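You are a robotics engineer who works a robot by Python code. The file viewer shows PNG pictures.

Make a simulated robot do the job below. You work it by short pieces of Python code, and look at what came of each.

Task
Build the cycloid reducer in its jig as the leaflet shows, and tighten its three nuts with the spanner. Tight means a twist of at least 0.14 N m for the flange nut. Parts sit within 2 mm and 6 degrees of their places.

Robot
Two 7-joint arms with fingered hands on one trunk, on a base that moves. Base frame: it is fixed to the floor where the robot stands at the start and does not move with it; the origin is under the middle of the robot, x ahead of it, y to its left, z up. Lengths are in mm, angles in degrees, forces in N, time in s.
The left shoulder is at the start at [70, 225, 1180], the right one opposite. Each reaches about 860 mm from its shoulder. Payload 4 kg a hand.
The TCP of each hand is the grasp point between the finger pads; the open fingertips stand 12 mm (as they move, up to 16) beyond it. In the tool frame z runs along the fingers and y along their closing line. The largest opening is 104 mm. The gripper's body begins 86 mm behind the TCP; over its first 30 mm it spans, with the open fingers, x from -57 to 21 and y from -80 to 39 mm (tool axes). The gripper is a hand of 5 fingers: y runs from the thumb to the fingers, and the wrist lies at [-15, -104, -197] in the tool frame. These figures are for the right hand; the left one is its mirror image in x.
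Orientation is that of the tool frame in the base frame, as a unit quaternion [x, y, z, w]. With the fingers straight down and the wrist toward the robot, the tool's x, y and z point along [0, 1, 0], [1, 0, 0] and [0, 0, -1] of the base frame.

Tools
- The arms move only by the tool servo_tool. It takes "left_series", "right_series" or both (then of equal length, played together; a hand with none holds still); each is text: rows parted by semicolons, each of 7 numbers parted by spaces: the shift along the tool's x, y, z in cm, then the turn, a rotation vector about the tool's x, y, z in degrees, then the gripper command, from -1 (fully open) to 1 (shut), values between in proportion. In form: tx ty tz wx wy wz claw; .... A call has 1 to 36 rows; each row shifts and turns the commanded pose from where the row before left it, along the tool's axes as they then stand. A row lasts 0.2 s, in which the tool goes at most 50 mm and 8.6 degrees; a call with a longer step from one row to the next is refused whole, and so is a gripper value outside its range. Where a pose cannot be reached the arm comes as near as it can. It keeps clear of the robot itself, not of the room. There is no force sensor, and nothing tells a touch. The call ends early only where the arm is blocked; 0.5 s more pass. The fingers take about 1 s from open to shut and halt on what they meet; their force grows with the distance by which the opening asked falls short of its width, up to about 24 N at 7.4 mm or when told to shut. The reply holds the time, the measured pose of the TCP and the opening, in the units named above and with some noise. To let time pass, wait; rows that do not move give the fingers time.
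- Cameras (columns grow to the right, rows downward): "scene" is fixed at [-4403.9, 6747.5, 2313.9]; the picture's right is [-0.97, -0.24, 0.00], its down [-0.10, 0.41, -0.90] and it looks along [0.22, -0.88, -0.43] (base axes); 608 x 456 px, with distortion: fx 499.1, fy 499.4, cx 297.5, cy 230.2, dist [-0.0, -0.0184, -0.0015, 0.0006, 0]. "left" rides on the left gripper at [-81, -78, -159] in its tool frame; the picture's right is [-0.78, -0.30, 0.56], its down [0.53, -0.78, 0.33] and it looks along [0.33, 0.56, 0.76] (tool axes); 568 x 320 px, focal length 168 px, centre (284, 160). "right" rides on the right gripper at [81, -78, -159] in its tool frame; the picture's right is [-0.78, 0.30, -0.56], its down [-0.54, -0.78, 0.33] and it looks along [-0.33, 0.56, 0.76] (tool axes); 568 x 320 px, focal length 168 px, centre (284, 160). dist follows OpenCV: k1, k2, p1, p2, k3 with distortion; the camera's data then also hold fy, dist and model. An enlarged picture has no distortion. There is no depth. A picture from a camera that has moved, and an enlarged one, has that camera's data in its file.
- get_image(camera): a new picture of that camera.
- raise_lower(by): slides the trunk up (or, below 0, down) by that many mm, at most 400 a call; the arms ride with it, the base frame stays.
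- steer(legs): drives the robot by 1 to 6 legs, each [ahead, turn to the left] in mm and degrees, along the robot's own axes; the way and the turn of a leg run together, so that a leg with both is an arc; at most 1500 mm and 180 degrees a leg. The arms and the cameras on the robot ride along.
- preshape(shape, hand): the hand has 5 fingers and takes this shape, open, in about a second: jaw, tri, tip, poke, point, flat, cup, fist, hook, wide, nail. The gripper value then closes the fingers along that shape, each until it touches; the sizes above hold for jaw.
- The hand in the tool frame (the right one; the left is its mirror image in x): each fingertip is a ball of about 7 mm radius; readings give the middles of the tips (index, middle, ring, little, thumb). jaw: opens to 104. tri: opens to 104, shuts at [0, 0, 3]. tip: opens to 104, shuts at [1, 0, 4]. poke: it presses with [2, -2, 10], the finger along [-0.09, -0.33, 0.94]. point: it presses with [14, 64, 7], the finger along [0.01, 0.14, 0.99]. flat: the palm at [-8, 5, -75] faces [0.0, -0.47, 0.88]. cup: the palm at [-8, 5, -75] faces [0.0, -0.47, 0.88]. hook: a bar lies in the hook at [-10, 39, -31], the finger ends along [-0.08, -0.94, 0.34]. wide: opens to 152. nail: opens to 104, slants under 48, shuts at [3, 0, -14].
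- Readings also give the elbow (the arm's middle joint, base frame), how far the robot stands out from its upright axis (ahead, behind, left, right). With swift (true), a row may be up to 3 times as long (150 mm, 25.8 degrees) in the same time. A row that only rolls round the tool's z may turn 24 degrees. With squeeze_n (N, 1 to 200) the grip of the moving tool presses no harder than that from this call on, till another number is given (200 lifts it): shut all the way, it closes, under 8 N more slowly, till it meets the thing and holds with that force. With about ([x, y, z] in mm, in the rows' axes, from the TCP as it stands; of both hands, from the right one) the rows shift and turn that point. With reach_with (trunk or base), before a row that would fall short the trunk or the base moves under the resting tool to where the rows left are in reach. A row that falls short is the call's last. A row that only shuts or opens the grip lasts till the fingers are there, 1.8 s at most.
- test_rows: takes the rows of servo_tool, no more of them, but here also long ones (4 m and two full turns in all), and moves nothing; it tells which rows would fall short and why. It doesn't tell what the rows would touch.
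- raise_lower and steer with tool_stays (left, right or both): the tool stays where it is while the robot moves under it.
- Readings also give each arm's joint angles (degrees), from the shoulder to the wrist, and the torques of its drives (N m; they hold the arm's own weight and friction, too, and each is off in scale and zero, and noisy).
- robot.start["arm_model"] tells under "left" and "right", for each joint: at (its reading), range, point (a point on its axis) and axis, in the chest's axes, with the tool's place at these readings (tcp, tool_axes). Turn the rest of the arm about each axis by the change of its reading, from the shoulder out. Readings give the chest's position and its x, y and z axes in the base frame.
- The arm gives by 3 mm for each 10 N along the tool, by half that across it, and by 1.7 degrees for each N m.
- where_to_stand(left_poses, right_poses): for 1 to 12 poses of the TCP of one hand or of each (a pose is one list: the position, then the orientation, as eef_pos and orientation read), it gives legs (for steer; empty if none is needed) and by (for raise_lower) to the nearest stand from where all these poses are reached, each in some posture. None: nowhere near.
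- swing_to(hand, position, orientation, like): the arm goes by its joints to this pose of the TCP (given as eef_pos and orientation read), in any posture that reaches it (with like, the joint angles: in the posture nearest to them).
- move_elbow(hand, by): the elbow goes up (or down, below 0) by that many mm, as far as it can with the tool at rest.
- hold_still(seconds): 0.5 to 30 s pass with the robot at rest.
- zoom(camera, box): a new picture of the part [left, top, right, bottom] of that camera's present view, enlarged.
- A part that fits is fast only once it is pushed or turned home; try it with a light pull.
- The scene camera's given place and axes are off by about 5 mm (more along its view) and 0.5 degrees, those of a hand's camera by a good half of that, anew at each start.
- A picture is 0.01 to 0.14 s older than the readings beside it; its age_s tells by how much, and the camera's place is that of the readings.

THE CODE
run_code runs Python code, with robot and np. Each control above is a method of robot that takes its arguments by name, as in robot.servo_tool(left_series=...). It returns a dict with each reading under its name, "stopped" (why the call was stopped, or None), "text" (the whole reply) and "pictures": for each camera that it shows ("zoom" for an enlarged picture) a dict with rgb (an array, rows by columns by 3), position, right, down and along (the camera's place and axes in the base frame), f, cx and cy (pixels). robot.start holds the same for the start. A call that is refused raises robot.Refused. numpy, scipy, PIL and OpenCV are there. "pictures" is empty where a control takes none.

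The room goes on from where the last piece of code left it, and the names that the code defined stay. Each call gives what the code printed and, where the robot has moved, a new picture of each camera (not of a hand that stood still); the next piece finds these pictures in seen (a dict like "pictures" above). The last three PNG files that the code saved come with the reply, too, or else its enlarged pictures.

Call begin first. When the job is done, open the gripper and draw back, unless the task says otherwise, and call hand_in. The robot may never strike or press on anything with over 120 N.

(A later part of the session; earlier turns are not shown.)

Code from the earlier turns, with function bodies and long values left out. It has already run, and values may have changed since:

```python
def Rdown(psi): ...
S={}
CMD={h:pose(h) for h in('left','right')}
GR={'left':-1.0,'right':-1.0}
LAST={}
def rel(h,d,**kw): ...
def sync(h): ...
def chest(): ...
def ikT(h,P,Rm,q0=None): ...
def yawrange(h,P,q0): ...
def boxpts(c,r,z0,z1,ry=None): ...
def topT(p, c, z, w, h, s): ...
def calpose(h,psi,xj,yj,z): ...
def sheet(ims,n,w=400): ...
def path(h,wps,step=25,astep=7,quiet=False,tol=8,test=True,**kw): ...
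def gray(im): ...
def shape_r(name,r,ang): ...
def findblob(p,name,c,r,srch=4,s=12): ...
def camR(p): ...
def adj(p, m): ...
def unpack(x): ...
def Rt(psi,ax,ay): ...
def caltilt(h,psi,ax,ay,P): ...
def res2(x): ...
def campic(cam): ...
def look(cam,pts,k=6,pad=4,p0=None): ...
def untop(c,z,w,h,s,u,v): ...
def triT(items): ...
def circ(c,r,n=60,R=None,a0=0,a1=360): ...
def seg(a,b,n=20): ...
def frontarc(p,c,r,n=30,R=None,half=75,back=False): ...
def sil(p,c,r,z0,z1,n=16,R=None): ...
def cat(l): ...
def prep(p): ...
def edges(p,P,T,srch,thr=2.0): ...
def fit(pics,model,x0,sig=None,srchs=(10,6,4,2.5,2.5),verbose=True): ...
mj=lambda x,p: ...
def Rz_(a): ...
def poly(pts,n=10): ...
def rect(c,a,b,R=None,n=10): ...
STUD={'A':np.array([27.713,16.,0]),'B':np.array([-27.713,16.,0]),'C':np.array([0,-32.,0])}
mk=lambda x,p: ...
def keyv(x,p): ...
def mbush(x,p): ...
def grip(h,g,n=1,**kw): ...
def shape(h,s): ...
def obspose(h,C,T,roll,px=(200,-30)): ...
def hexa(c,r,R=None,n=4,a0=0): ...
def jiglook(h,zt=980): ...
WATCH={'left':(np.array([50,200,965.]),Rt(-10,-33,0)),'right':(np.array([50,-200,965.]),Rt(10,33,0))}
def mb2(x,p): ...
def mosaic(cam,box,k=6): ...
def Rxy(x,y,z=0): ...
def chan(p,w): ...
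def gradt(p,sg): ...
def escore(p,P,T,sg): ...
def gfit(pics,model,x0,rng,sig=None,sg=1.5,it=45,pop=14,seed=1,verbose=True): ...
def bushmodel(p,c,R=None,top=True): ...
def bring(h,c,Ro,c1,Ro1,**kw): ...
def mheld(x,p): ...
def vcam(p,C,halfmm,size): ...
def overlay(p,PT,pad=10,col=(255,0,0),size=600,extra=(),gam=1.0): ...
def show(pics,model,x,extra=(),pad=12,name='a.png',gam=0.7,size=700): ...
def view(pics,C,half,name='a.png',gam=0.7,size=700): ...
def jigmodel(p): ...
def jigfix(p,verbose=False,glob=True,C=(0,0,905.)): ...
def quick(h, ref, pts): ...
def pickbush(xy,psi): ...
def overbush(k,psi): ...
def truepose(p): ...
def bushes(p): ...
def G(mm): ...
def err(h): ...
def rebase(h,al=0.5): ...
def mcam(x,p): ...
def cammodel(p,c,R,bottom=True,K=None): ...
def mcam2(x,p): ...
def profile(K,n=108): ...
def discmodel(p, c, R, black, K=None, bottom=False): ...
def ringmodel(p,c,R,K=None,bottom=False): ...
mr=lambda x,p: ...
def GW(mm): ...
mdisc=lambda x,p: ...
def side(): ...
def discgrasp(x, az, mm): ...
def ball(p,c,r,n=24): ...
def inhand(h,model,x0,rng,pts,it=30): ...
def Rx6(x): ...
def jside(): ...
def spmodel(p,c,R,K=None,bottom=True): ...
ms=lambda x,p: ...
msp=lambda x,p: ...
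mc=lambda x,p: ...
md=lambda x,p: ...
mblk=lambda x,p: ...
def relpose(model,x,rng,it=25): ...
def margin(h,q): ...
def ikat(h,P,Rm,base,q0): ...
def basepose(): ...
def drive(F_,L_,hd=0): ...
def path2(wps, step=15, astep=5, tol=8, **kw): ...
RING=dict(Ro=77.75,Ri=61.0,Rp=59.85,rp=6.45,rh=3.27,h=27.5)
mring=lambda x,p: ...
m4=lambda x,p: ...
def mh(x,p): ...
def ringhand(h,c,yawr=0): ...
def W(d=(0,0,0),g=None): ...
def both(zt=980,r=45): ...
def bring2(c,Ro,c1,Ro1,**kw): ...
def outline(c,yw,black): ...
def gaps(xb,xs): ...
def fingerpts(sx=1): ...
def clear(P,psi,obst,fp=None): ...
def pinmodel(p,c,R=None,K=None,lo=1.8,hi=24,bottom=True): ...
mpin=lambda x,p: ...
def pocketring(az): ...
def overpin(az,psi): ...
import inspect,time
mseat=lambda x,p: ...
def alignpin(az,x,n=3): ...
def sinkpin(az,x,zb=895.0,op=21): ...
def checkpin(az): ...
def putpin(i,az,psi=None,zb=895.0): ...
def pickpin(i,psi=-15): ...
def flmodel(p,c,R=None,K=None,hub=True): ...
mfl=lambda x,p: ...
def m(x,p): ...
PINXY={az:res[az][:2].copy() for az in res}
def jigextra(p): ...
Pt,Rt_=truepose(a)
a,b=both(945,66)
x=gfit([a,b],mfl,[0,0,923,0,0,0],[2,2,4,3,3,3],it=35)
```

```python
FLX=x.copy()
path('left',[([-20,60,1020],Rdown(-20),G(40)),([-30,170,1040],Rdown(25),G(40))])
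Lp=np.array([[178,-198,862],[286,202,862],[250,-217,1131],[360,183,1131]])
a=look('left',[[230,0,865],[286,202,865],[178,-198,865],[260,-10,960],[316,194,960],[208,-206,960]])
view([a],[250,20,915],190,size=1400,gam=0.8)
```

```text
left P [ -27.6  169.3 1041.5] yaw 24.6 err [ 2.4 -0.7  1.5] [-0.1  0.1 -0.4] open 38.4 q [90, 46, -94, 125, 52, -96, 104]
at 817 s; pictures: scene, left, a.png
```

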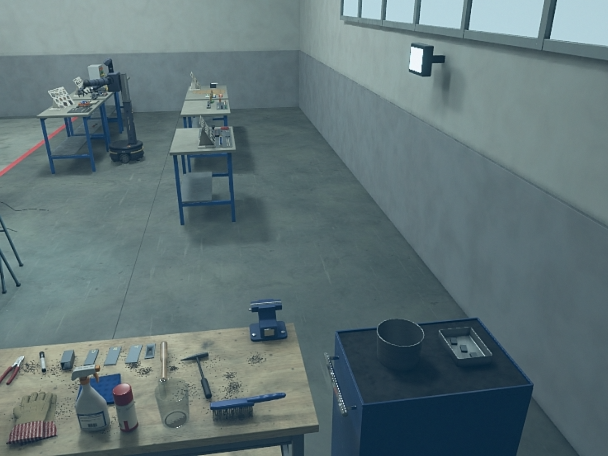

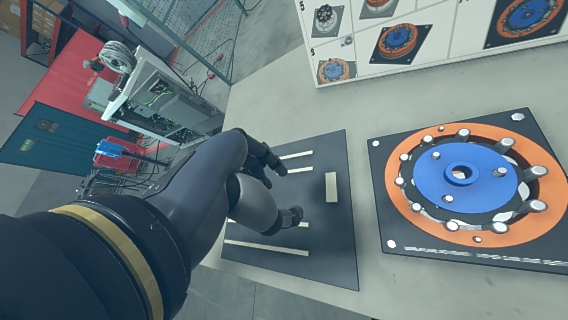

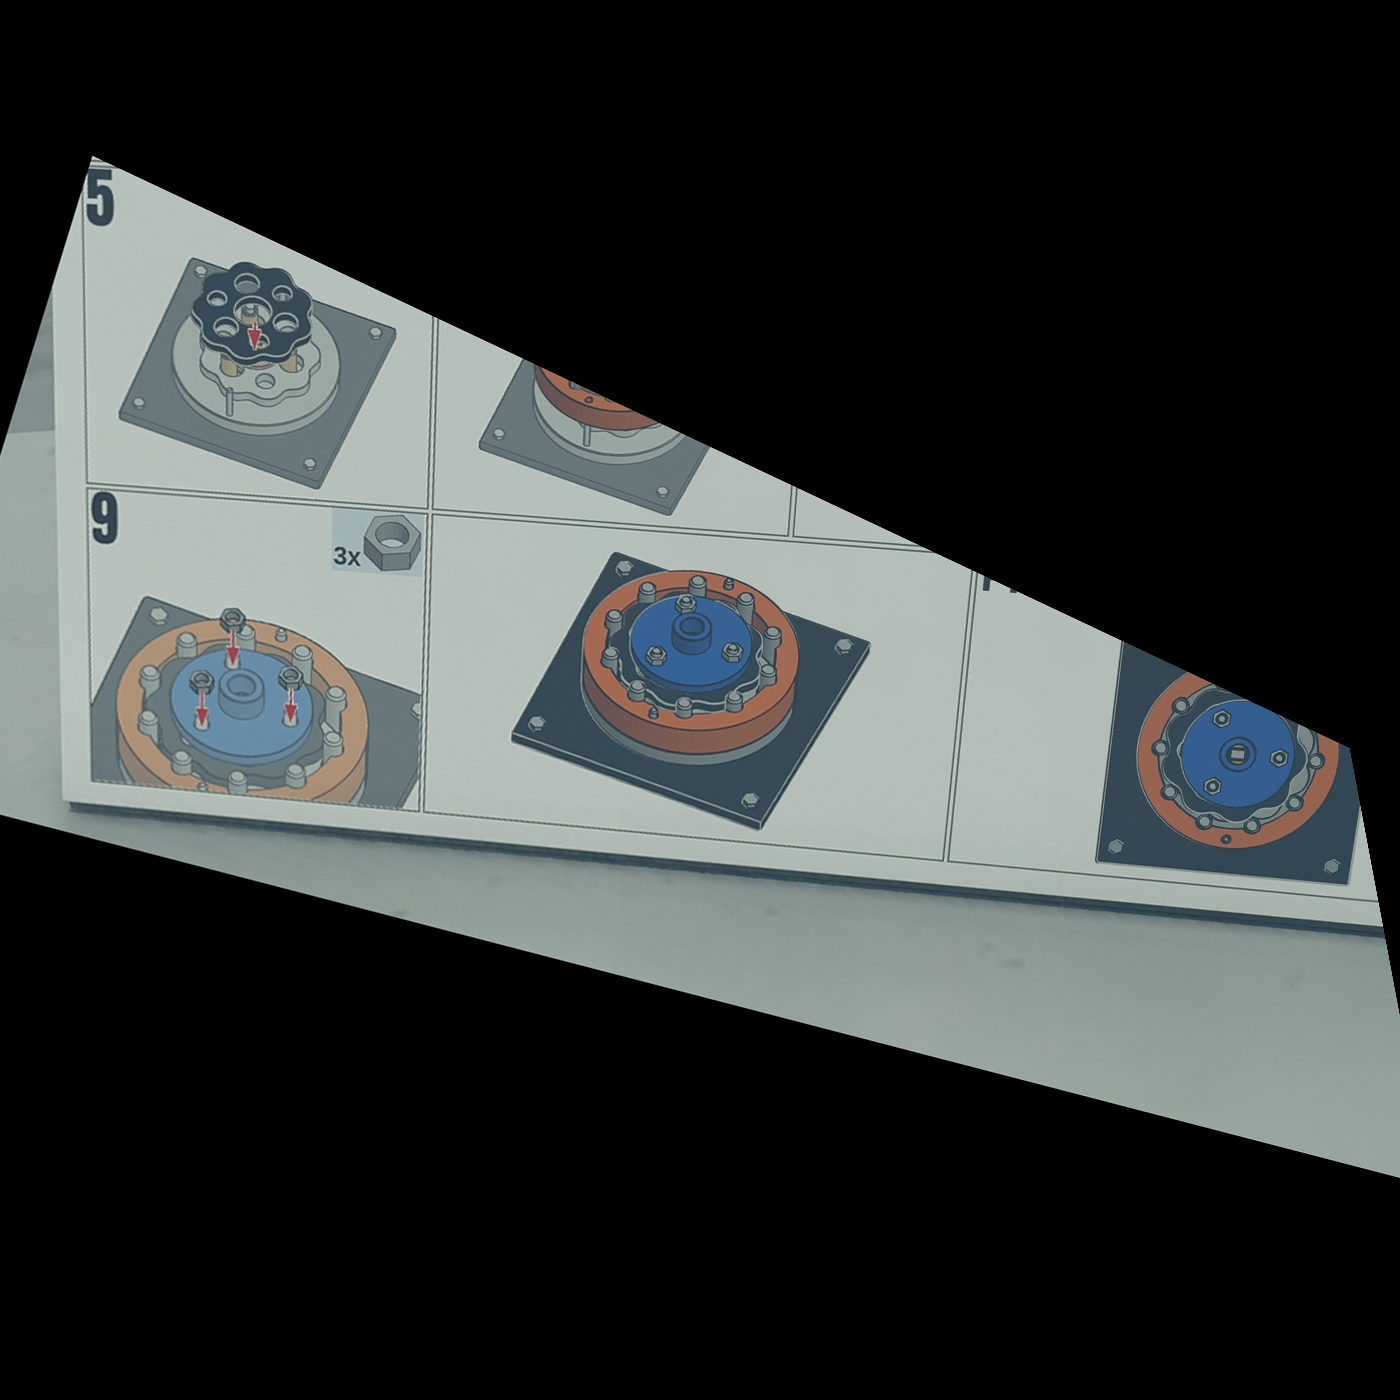

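```python
Pw,Rw=WATCH['right']
path('right',[(Pw+[0,-90,60],Rw,GR['right'])])
shape('right','tip')
path('right',[([-20,-300,1000],Rdown(-90),G(28)),([10.7,-340.4,915],Rdown(-90),G(28))])
shape('left','fist')
Pw,Rw=WATCH['left']
path('left',[(Pw+[0,90,60],Rw,GR['left']),(Pw+[0,15,0],Rw,GR['left'])])
rebase('right')
b=look('right',boxpts([10.7,-360],40,865,885));a=look('left',boxpts([10.7,-360],40,865,930))
view([a,b],[10.7,-350,875],35,size=800)
print({h:[j['range'] for j in robot.start['arm_model'][h]['joints']] if 'joints' in robot.start['arm_model'][h] else robot.start['arm_model'][h].keys() for h in('left','right')})
```

```text
right P [-123.  -201.6 1024.4] yaw -179.6 err [ 1.8 -1.   1.8] [ 0.  -0.1 -0.4] open 0.2 q [62, 72, -80, 102, -42, 73, -76]
right P [   9.5 -342.5  915.5] yaw -90.3 err [-1.2 -2.1  0.5] [-0.  -0.1 -0.3] open 28.6 q [90, 43, -115, 93, -114, 95, -35]
left P [-122.7  132.   965.7] yaw -179.7 err [ 0.8 -0.  -1.4] [0.1 0.  0.1] open 96.0 q [57, 64, -83, 102, 133, -63, 105]
{'left': dict_keys(['at', 'range', 'point', 'axis', 'slides', 'tcp', 'tool_axes']), 'right': dict_keys(['at', 'range', 'point', 'axis', 'slides', 'tcp', 'tool_axes'])}
at 830 s; pictures: scene, right, left, a.png
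```

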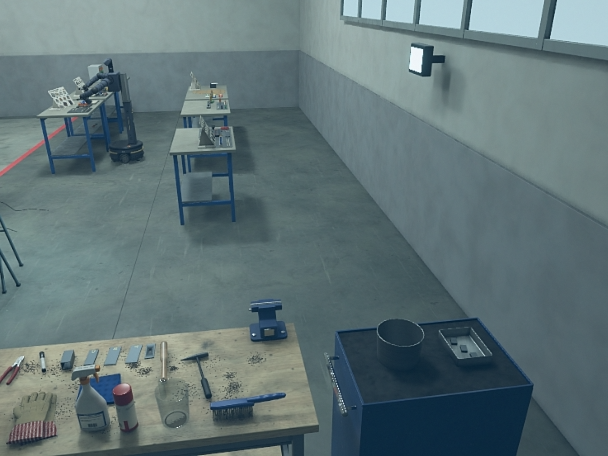

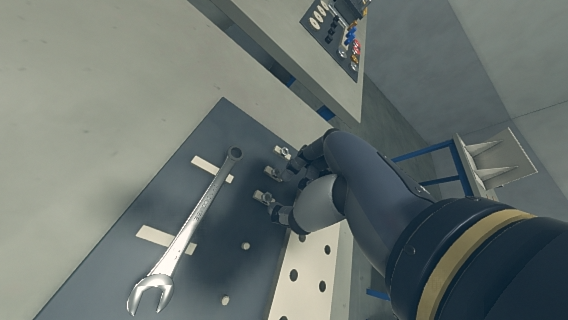

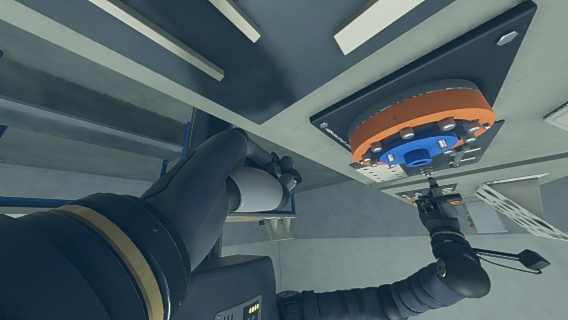

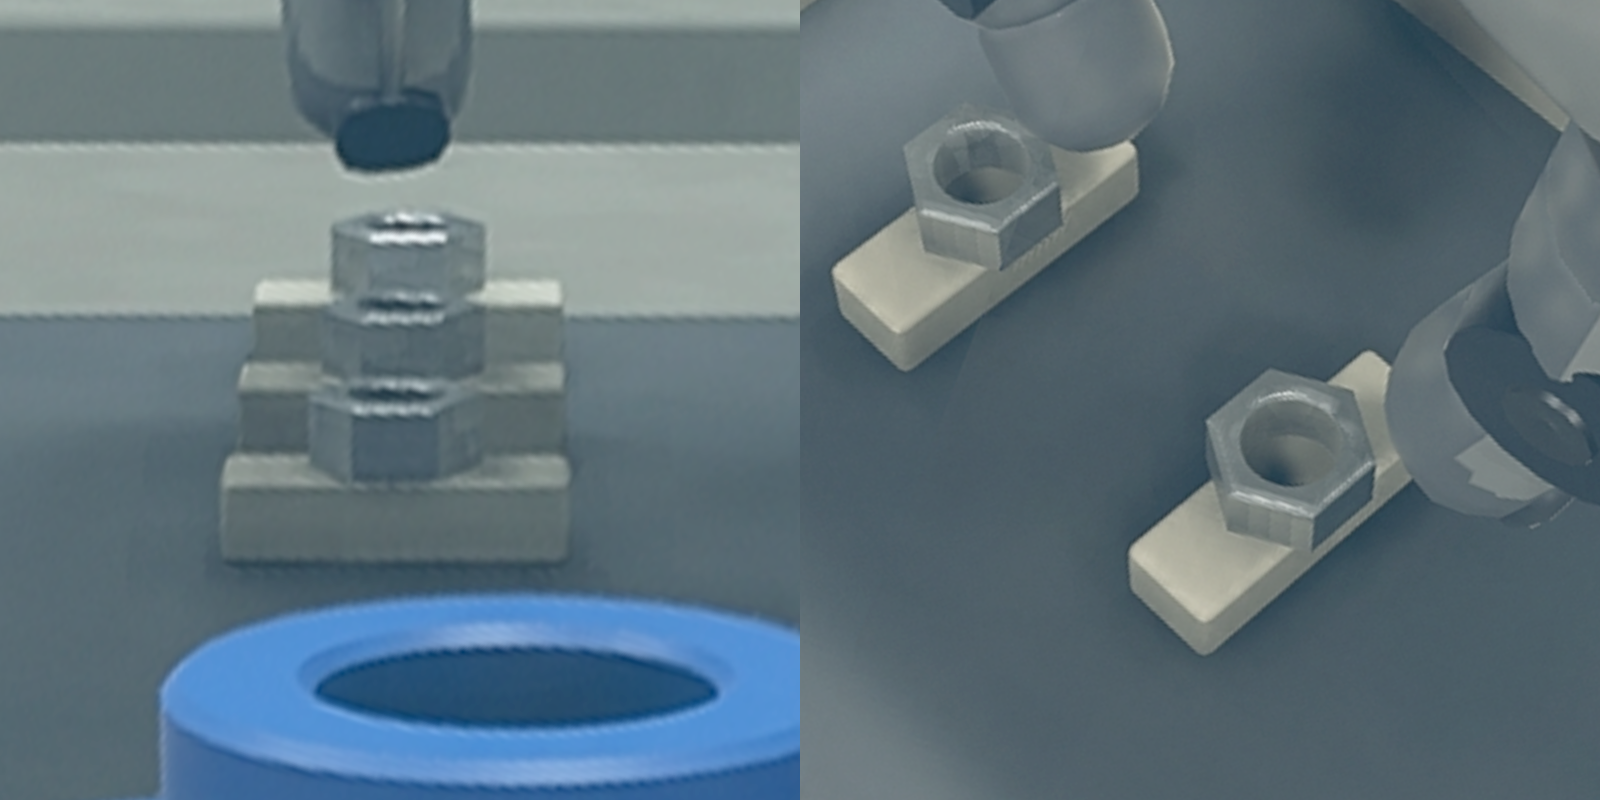

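```python
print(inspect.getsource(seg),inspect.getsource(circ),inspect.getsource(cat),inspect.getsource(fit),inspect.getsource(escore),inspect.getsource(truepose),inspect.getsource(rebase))
print({h:robot.start['arm_model'][h]['range'] for h in('left','right')})
NUT=dict(af=13.0,h=6.5,ri=4.3)
def nutmodel(p,c,R=None,K=None,hole=True,n=6,bottom=True):
    # c: centre of the top face; R x-axis toward a corner
    K=NUT if K is None else K;R=np.eye(3) if R is None else R;c=np.asarray(c,float);ax=R[:,2];rv=K['af']/np.sqrt(3)
    V=[c+R@[rv*np.cos(k*np.pi/3),rv*np.sin(k*np.pi/3),0] for k in range(6)]
    N=[R@[np.cos((k+.5)*np.pi/3),np.sin((k+.5)*np.pi/3),0] for k in range(6)]
    vis=[N[k]@(p['position']-V[k])>0 for k in range(6)]
    Ps=[];Ts=[]
    def sg(u,v,m):
        t=(v-u)/np.linalg.norm(v-u)
        for s in np.linspace(.15,.85,m):Ps.append(u+(v-u)*s);Ts.append(t)
    order=np.argsort([-N[k]@(p['position']-c) for k in range(6)])
    for k in range(6):sg(V[k],V[(k+1)%6],n)
    if bottom:
        for k in order[:3]:
            kk=k if vis[k] else order[0];sg(V[kk]-ax*K['h'],V[(kk+1)%6]-ax*K['h'],n-1)
    vs=[]
    for k in order[:3]:
        kk=k if vis[k] else order[0];vs+=[kk,(kk+1)%6]
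    for k in vs:sg(V[k],V[k]-ax*K['h'],3)
    l=[(np.array(Ps),np.array(Ts))]
    if hole:l.append(circ(c,K['ri'],16,R))
    return cat(l)
def m(x,p):
    return nutmodel(p,x[:3],Rz_(x[3]),dict(af=13,h=x[4],ri=x[5]))
x=gfit([a,b],m,[10.7,-340.4,877,0,6.5,4.3],[3,3,2,8,1,.5],it=50)
show([a,b],m,x,pad=5)
```

```text
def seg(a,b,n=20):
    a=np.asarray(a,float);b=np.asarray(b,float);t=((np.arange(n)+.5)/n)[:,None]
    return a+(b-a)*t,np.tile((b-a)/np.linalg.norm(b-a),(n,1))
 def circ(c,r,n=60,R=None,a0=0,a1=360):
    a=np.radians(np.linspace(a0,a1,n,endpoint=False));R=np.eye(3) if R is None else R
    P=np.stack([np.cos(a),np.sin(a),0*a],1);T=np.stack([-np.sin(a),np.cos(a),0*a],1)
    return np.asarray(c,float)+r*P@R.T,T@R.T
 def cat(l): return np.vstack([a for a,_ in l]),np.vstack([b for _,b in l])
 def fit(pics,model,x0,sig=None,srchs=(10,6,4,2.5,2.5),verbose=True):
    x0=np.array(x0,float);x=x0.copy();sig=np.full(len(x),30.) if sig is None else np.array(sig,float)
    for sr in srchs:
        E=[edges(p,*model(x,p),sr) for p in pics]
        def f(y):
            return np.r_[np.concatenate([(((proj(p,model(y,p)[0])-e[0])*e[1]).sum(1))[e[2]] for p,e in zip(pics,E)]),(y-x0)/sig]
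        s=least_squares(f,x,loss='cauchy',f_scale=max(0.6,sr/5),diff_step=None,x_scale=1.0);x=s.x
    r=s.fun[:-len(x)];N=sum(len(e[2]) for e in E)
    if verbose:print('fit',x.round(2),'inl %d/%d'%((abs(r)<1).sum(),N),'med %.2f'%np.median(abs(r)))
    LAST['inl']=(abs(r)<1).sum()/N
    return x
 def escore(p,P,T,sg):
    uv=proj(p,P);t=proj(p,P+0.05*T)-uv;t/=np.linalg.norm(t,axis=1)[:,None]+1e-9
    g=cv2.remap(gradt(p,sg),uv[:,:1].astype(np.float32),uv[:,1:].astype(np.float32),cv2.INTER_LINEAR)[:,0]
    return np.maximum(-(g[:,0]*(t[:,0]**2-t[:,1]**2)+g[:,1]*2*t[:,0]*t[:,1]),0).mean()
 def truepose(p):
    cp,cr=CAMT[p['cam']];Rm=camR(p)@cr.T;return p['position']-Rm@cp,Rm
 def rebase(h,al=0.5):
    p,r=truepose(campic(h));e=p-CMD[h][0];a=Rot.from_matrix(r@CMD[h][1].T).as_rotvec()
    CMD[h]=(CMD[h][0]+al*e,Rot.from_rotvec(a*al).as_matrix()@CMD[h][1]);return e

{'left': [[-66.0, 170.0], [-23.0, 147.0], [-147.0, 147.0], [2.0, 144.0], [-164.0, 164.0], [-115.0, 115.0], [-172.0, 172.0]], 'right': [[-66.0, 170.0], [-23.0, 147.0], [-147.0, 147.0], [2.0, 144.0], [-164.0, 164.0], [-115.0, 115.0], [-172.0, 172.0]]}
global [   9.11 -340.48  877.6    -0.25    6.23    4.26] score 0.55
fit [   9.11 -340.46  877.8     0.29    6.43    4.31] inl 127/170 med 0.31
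at 830 s; pictures: a.png
```

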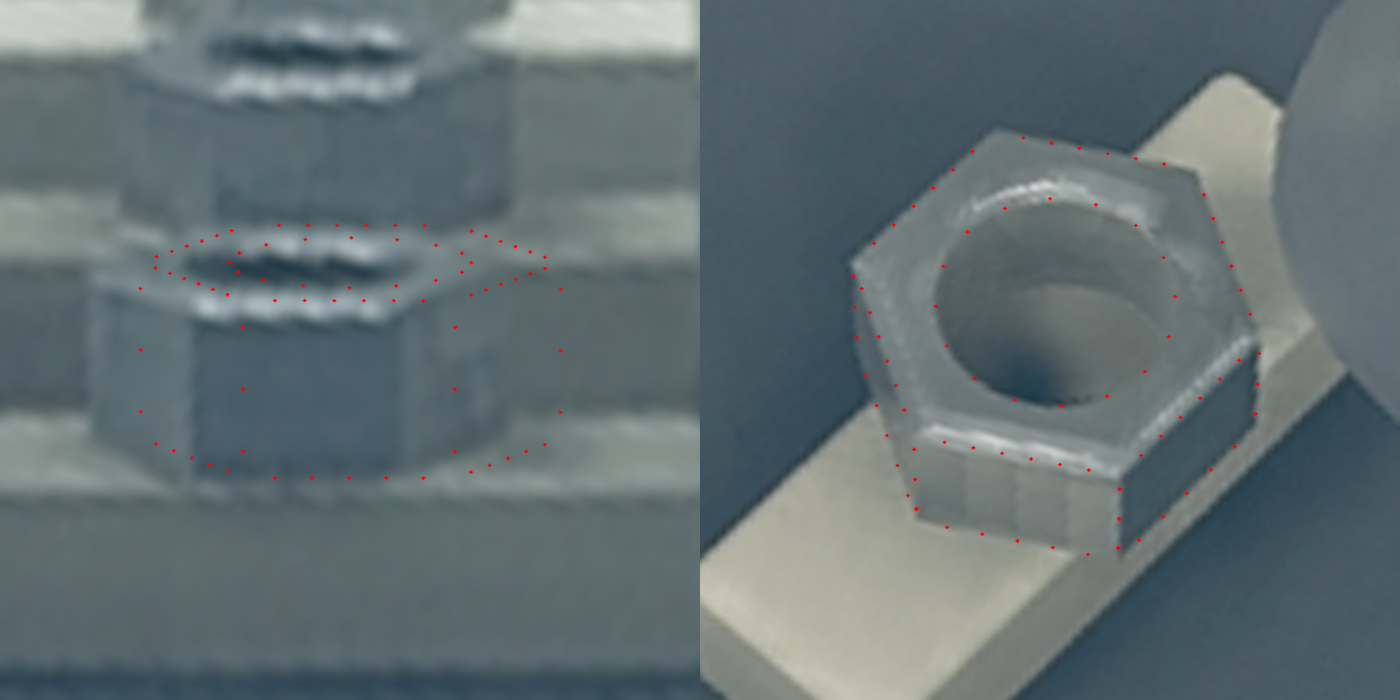

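```python
NUTS=[(10.7,-340.4),(10.7,-380.4),(10.7,-420.7)]
mnut=lambda x,p:nutmodel(p,x[:3],Rxy(x[3],x[4],0)@Rz_(x[5]))
mnut0=lambda x,p:nutmodel(p,[x[0],x[1],877.3],Rz_(x[2]))
x=gfit([b],mnut0,[*NUTS[0],0],[4,4,8],it=20);Pt,Rt_=truepose(b)
grip('right',G(25));print(np.array(S['right_fingertips'])[[0,4]])
c=np.array([x[0],x[1],877.3])
P=CMD['right'][0]+(c+[0,0,1.0]-Rt_@[0.4,0,0]-Pt)
path('right',[(P+[0,0,15],Rdown(-90),G(25)),(P,Rdown(-90),G(25))],step=6)
b=look('right',boxpts(c,22,865,895));a=look('left',boxpts(c,25,865,900))
x=gfit([b],mnut0,[*c[:2],0],[3,3,8],it=20);Pt,Rt_=truepose(b);print('nut in tool',Rt_.T@(np.array([x[0],x[1],877.3])-Pt))
show([a,b],mnut0,x,pad=40)
```

```text
global [   8.92 -340.64   -0.41] score 0.65
fit [   8.9  -340.65    0.33] inl 79/85 med 0.24
[[  0.4  20.6   3.8]
 [  0.3 -20.4   2.8]]
right P [   7.9 -340.1  878.4] yaw -90.3 err [-0.8 -0.2  0.1] [-0.  -0.1 -0.3] open 25.6 q [86, 41, -116, 90, -116, 92, -34]
global [   9.93 -341.09    0.54] score 0.61
fit [   9.88 -341.07    0.34] inl 78/85 med 0.26
nut in tool [1.22 0.87 1.68]
at 833 s; pictures: scene, right, a.png
```

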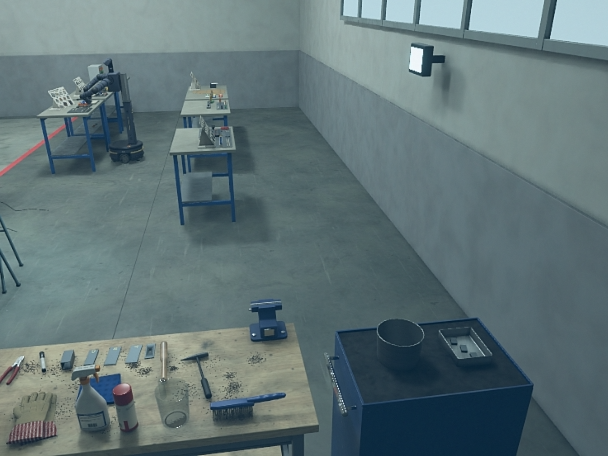

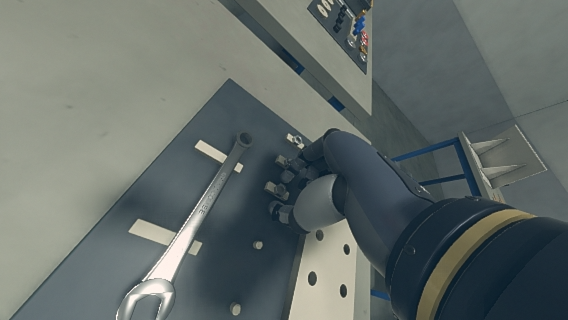

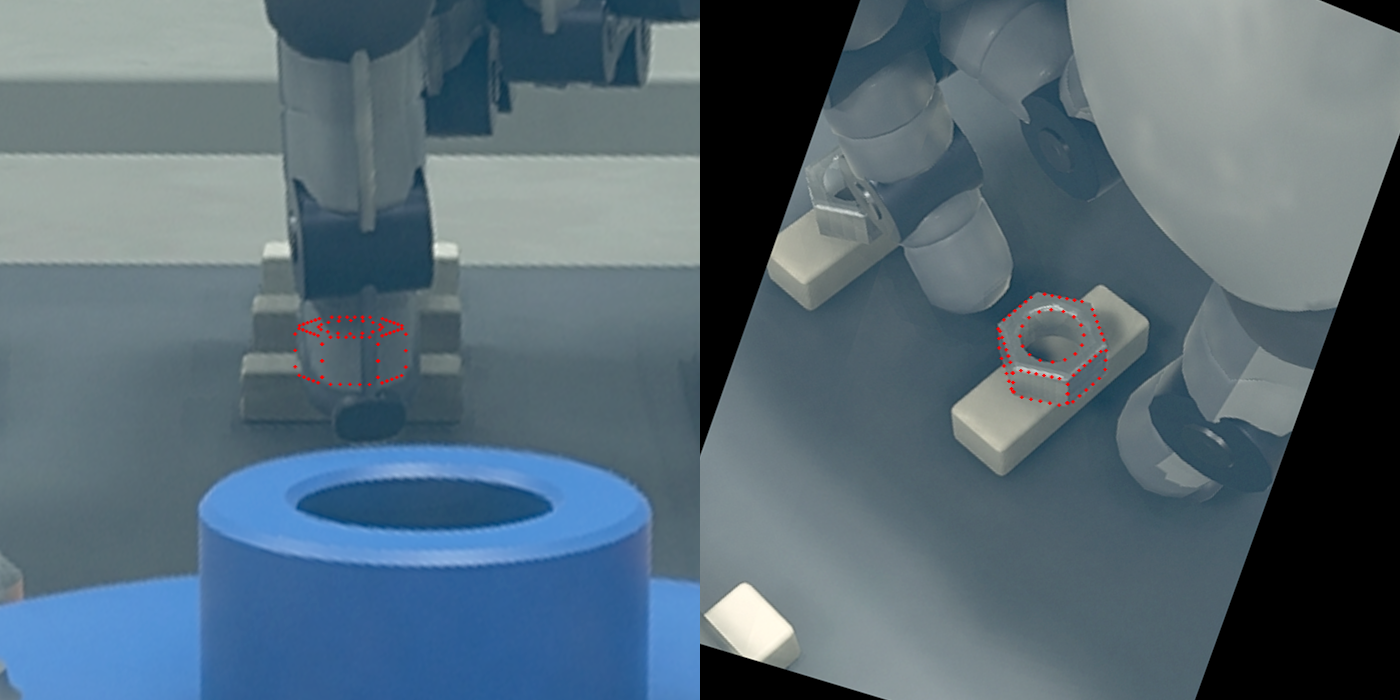

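```python
rel('right',Rt_@[0.8,0.8,1.0],quiet=True)
for mm in(20,15):grip('right',G(mm))
grip('right',1,2,squeeze_n=6)
rel('right',[0,0,14],step=4)
print(np.array(S['right_fingertips'])[[0,4]])
b=look('right',boxpts(c,22,865,905));Pt,Rt_=truepose(b)
x=gfit([b],mnut,[*(Pt+Rt_@[.4,0,.7]),0,0,0],[3,3,3,12,12,8],it=50);print('nut in tool',Rt_.T@(x[:3]-Pt))
show([b],mnut,x,pad=25)
```

```text
right P [   8.6 -341.6  893.1] yaw -90.3 err [-0.8 -0.9  1.8] [-0.  -0.2 -0.3] open 5.6 q [87, 42, -115, 91, -116, 93, -34]
[[  0.8   9.8   3.8]
 [  0.7 -13.1   3.1]]
global [  10.12 -341.74  893.51    3.9     0.36    0.12] score 0.48
fit [  10.43 -341.36  894.05    0.12    1.02    1.85] inl 57/85 med 0.22
nut in tool [ 1.37 -0.57  0.34]
at 838 s; pictures: scene, right, a.png
```

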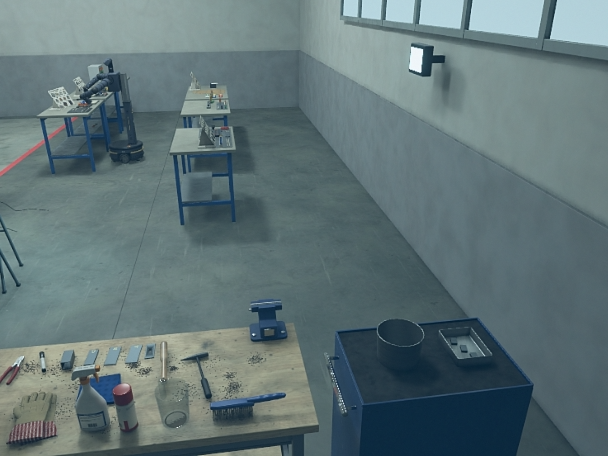

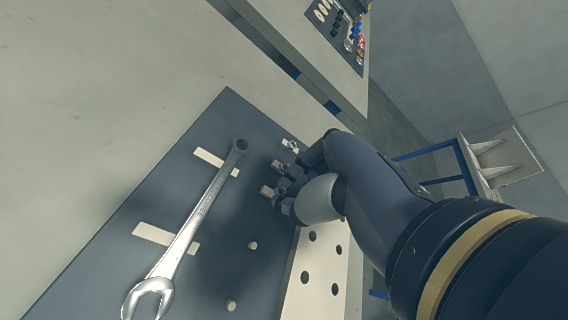

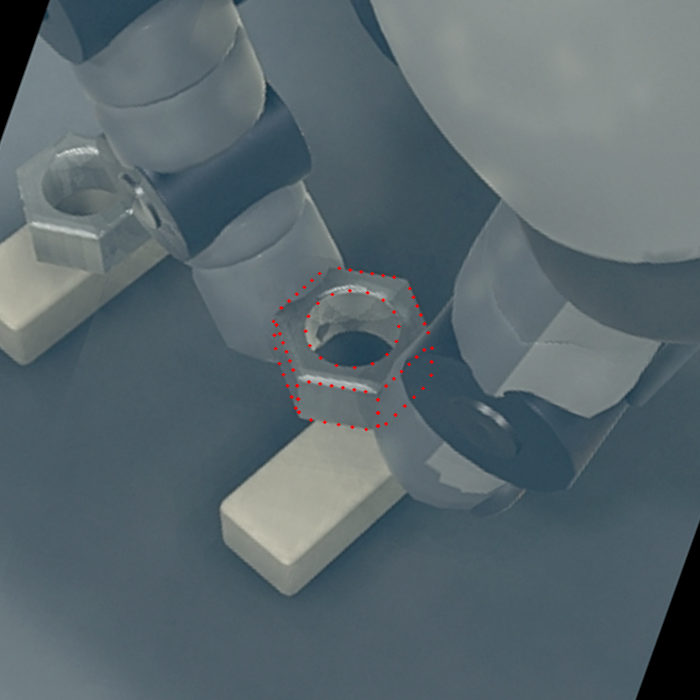

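```python
def jigextra(p):
    c=np.array([-0.1,-0.1,911.05]);l=[circ(c,RING['Ro'],60),frontarc(p,c-[0,0,RING['h']],RING['Ro'],30,half=65)]
    for az,xy in PINXY.items():
        cc=np.array([*xy,885.2]);l+=[sil(p,cc,5.97,28,33,2),circ(cc+[0,0,36],4.55,8),frontarc(p,cc+[0,0,34.5],5.97,5,back=True,half=80)]
    return cat(l)
print(STUD)
NIT=Rt_.T@(x[:3]-Pt)
def overstud(k,psi,h='right',z=943.):
    Rm=Rdown(psi);P=STUD[k]+[0,0,z]-Rm@NIT;P0=CMD[h][0]
    path(h,[([P0[0],P0[1],975],CMD[h][1],1),([P[0],P[1],975],Rm,1),(P+[0,0,10],Rm,1)],quiet=True,step=20)
    path(h,[(P,Rm,1)],quiet=True,step=5);rebase(h)
    return measnut(h)
def measnut(h='right',rng=(3,3,3,7,7,7),yaw0=None):
    a,b=both(965,66);q=b if h=='right' else a;Pt,Rt_=truepose(q)
    y0=np.degrees(np.arctan2(Rt_[1,0],Rt_[0,0])) if yaw0 is None else yaw0
    y0=(y0+30)%60-30
    x=gfit([a,b],mnut,[*(Pt+Rt_@NIT),0,0,y0],rng,it=50,verbose=False);print('nut',x.round(2),'inl %.2f'%LAST['inl'],'in tool',(Rt_.T@(x[:3]-Pt)).round(2),'dyaw %.1f'%(x[5]-y0))
    return a,b,x
a,b,x=overstud('A',-30)
show([a,b],mnut,x,pad=22)
```

```text
{'A': array([27.71, 16.  ,  0.  ]), 'B': array([-27.71,  16.  ,   0.  ]), 'C': array([  0., -32.,   0.])}
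fix [ 0.19  0.2  -1.46 -0.05  0.04  0.08] 0.58 [-1.15  0.24 -0.37 -0.11  0.01 -0.11] 0.57
nut [ 29.29  15.79 944.4    2.12   2.72  -1.41] inl 0.58 in tool [ 2.2  -0.28 -0.62] dyaw -1.3
at 844 s; pictures: scene, right, a.png
```

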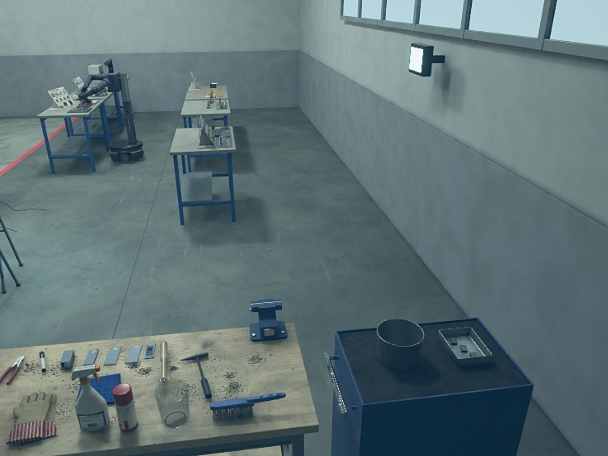

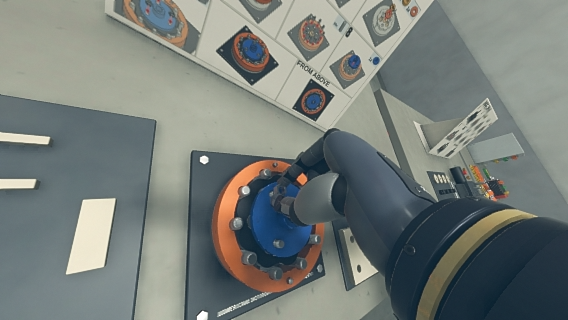

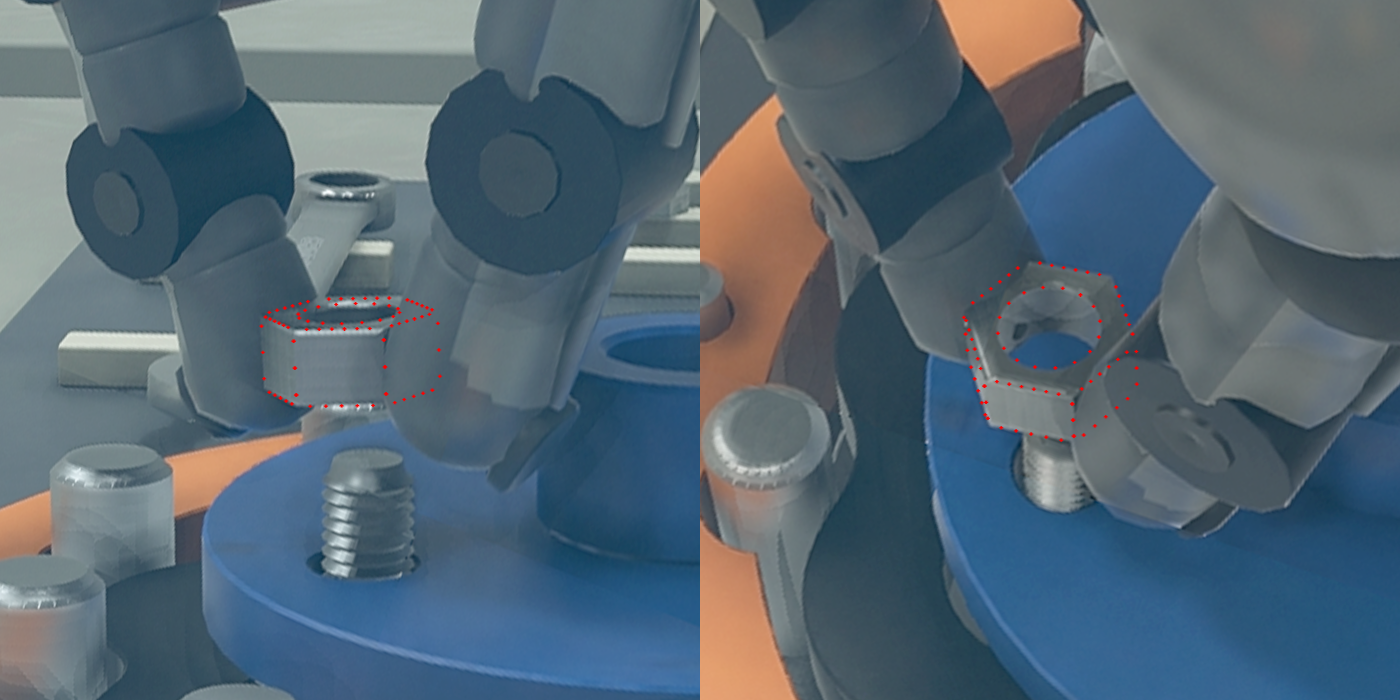

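```python
Pt,Rt_=truepose(b);NIT=Rt_.T@(x[:3]-Pt)
bring('right',x[:3],Rxy(x[3],x[4]),STUD['A']+[0,0,940.5],np.eye(3),step=3,astep=2)
a,b,x=measnut(rng=(2,2,2,5,5,5))
show([a,b],mnut,x,pad=15)
```

```text
right P [ 26.7  14.3 940.5] yaw -30.1 err [-0.3  0.2  0.6] [-0.   0.1 -0.1] open 4.5 q [91, 2, -113, 88, -124, 88, -56]
fix [ 0.21  0.28 -1.49 -0.07  0.06  0.09] 0.57 [ 0.5  -0.01 -1.14 -0.2   0.01 -0.02] 0.57
nut [ 27.62  16.49 940.56   1.39  -0.56  -0.75] inl 0.59 in tool [ 1.83 -0.08 -0.18] dyaw -0.6
at 845 s; pictures: scene, right, a.png
```

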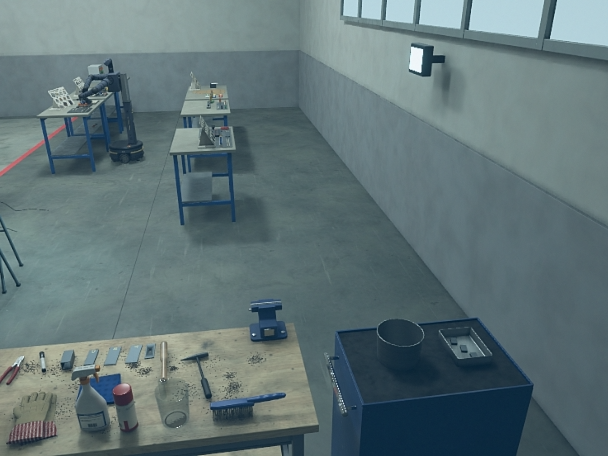

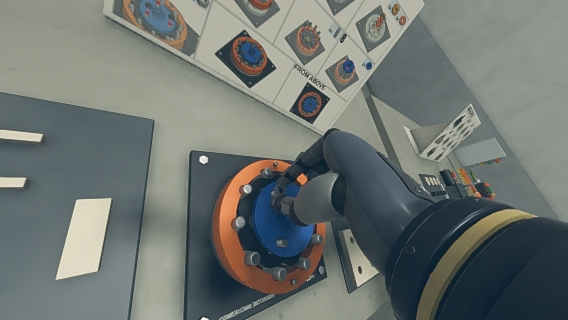

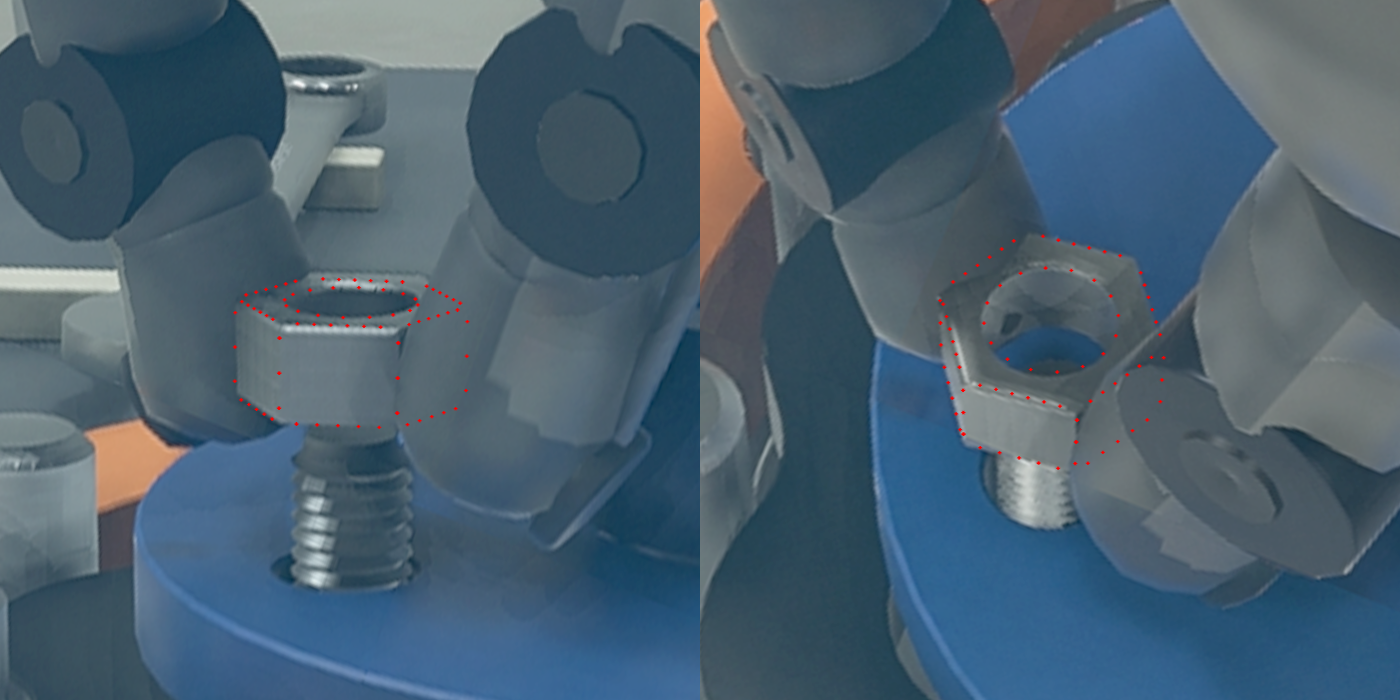

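```python
Pt,Rt_=truepose(b);NIT=Rt_.T@(x[:3]-Pt)
rel('right',[0.1,-0.4,-2],step=1,quiet=True);rel('right',[0,0,-2.5],step=0.8)
a,b,x=measnut(rng=(2,2,3,8,8,5))
show([a,b],mnut,x,pad=15)
```

```text
right P [ 26.9  14.5 936.5] yaw -30.0 err [-0.2  0.7  1.1] [-0.   0.1 -0. ] open 5.7 q [91, 2, -113, 88, -124, 88, -56]
fix [ 0.29  0.14 -1.51 -0.07  0.04  0.1 ] 0.57 [ 0.32 -0.09 -0.04 -0.22 -0.12 -0.07] 0.55
nut [ 27.81  15.67 936.15   1.33  -0.58   2.36] inl 0.59 in tool [ 1.6  -0.43 -0.49] dyaw 2.5
at 847 s; pictures: scene, right, a.png
```

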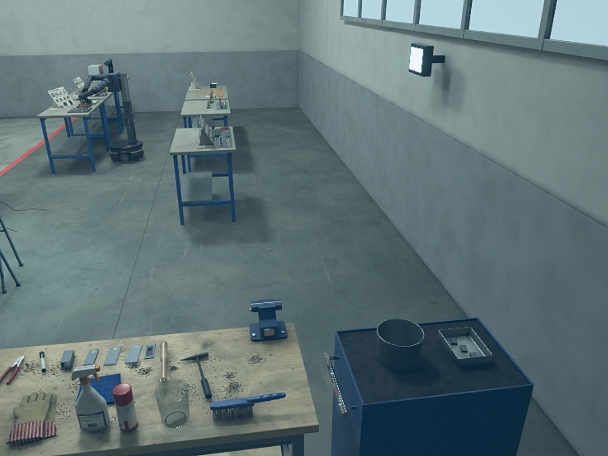

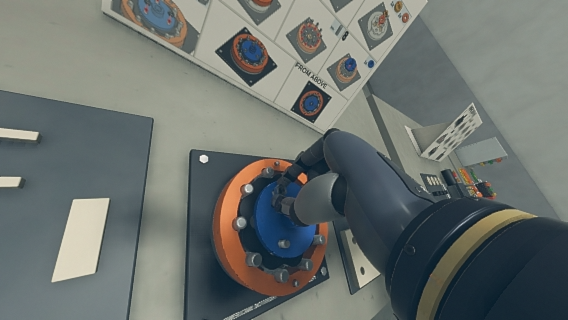

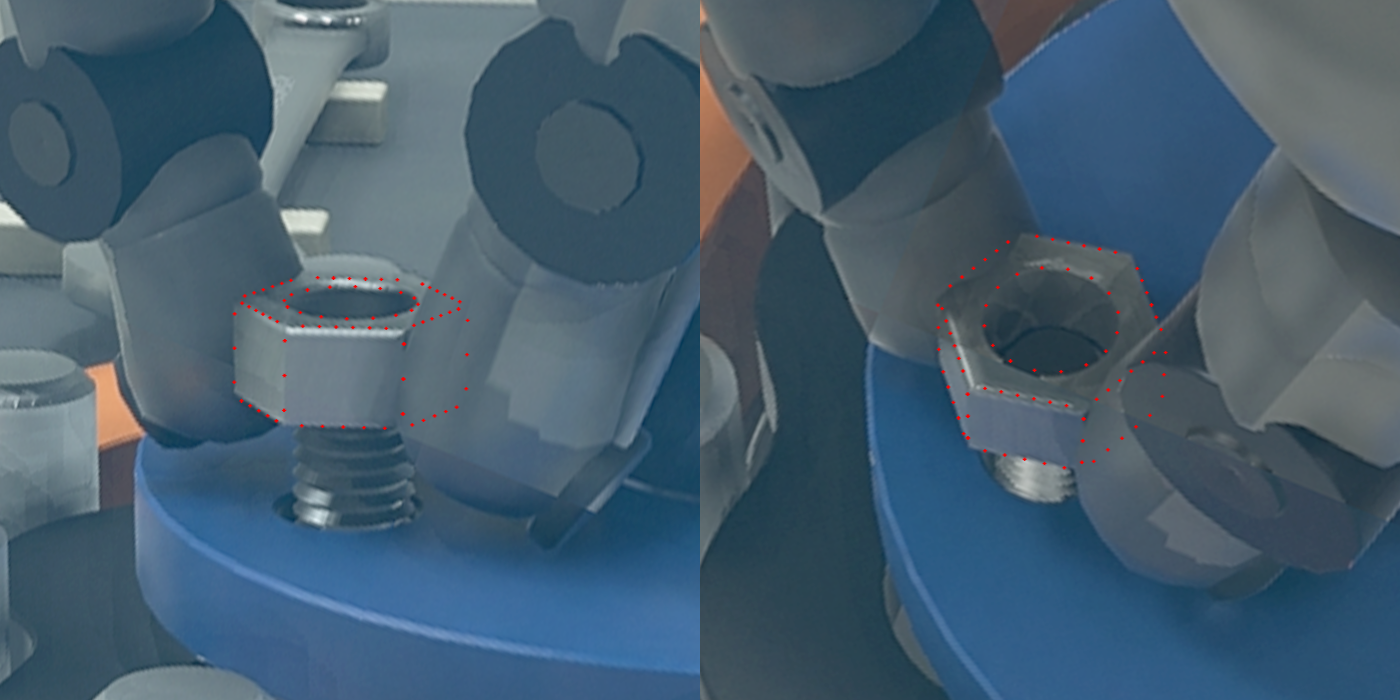

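```python
rel('right',[0,0,-1.0],step=0.5)
a,b,x=measnut(rng=(2,2,3,8,8,6))
def turnabout(h,C,deg,dz=0,astep=6,g=None,quiet=True):
    n=int(np.ceil(abs(deg)/astep));P,Rm=CMD[h];C=np.asarray(C,float);g=GR[h] if g is None else g
    w=[(C+Rz_(deg*k/n)@(P-C)+[0,0,dz*k/n],Rz_(deg*k/n)@Rm,g) for k in range(1,n+1)]
    return path(h,w,astep=astep+.5,quiet=quiet)
Pt,Rt_=truepose(b)
print(CMD['right'][0]-Pt)
show([a,b],mnut,x,pad=15)
```

```text
right P [ 25.8  13.8 935.5] yaw -30.1 err [-1.3  0.1  1.1] [-0.   0.1 -0.1] open 5.7 q [91, 2, -113, 88, -124, 88, -56]
fix [ 0.22  0.21 -1.48 -0.09  0.07  0.08] 0.57 [-1.93 -1.   -0.56 -0.14  0.01 -0.04] 0.54
nut [ 27.51  15.36 936.02   1.63  -0.69   1.85] inl 0.59 in tool [ 1.58 -0.19 -0.43] dyaw 2.0
[ 0.19 -0.1  -1.22]
at 847 s; pictures: scene, a.png
```

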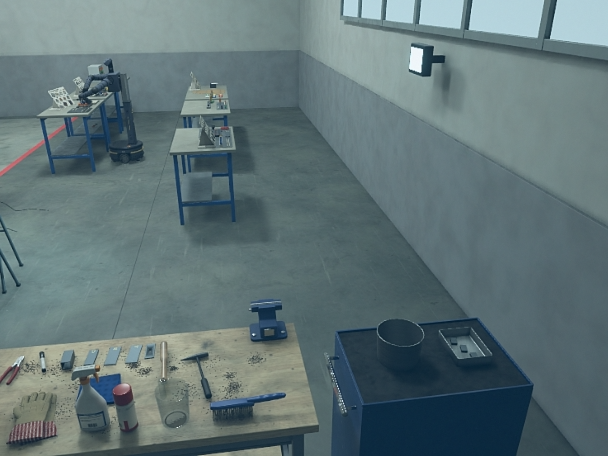

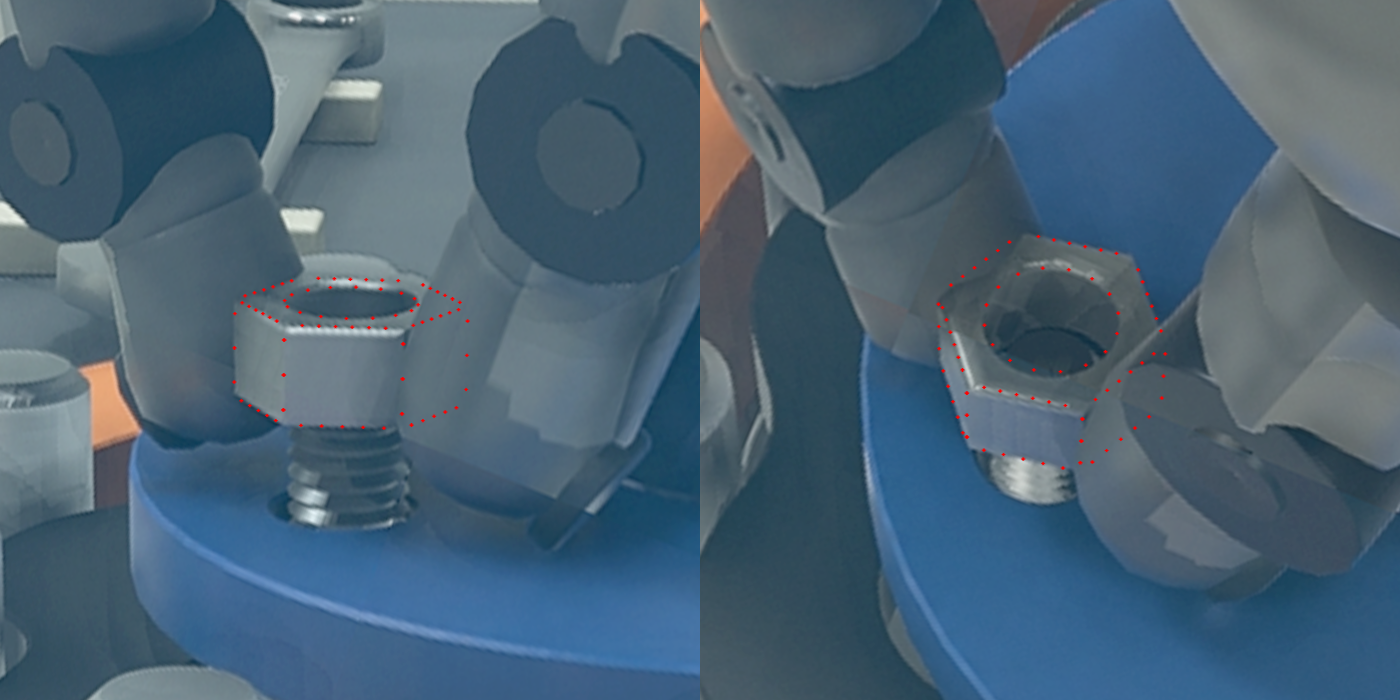

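```python
NIT=Rt_.T@(x[:3]-Pt)
rel('right',[0.15,0.45,0],quiet=True)
Cc=CMD['right'][0]+CMD['right'][1]@NIT;print(Cc)
turnabout('right',Cc,-30,dz=-0.1,astep=4);a,b,x=measnut(rng=(2,2,3,8,8,10));show([a,b],mnut,x,pad=15,name='b.png',size=600)
turnabout('right',Cc,-30,dz=-0.1,astep=4,quiet=False);a,b,x=measnut(rng=(2,2,3,8,8,10))
show([a,b],mnut,x,pad=15,size=600)
```

```text
[ 27.84  15.72 934.8 ]
fix [ 2.1   0.94 -1.09  0.13 -0.01  0.09] 0.57 [ 0.24 -1.57 -1.78  0.02  0.02  0.38] 0.59
nut [ 26.9   15.45 935.88   1.8   -2.28 -24.75] inl 0.51 in tool [ 1.36 -0.13 -0.09] dyaw 5.2
right P [ 26.1  16.7 936.2] yaw -90.1 err [-0.2  1.2  2. ] [-0.1 -0.2 -0. ] open 4.6 q [77, -14, -95, 48, -118, 116, -30]
fix [ 1.96  0.91 -1.14  0.13 -0.02  0.12] 0.58 [-0.86  0.06 -0.77  0.07  0.31  0.26] 0.56
nut [ 28.44  15.95 937.19   8.08   5.43  -1.24] inl 0.38 in tool [ 3.05  0.04 -1.57] dyaw -1.4
at 851 s; pictures: scene, right, b.png, a.png
```

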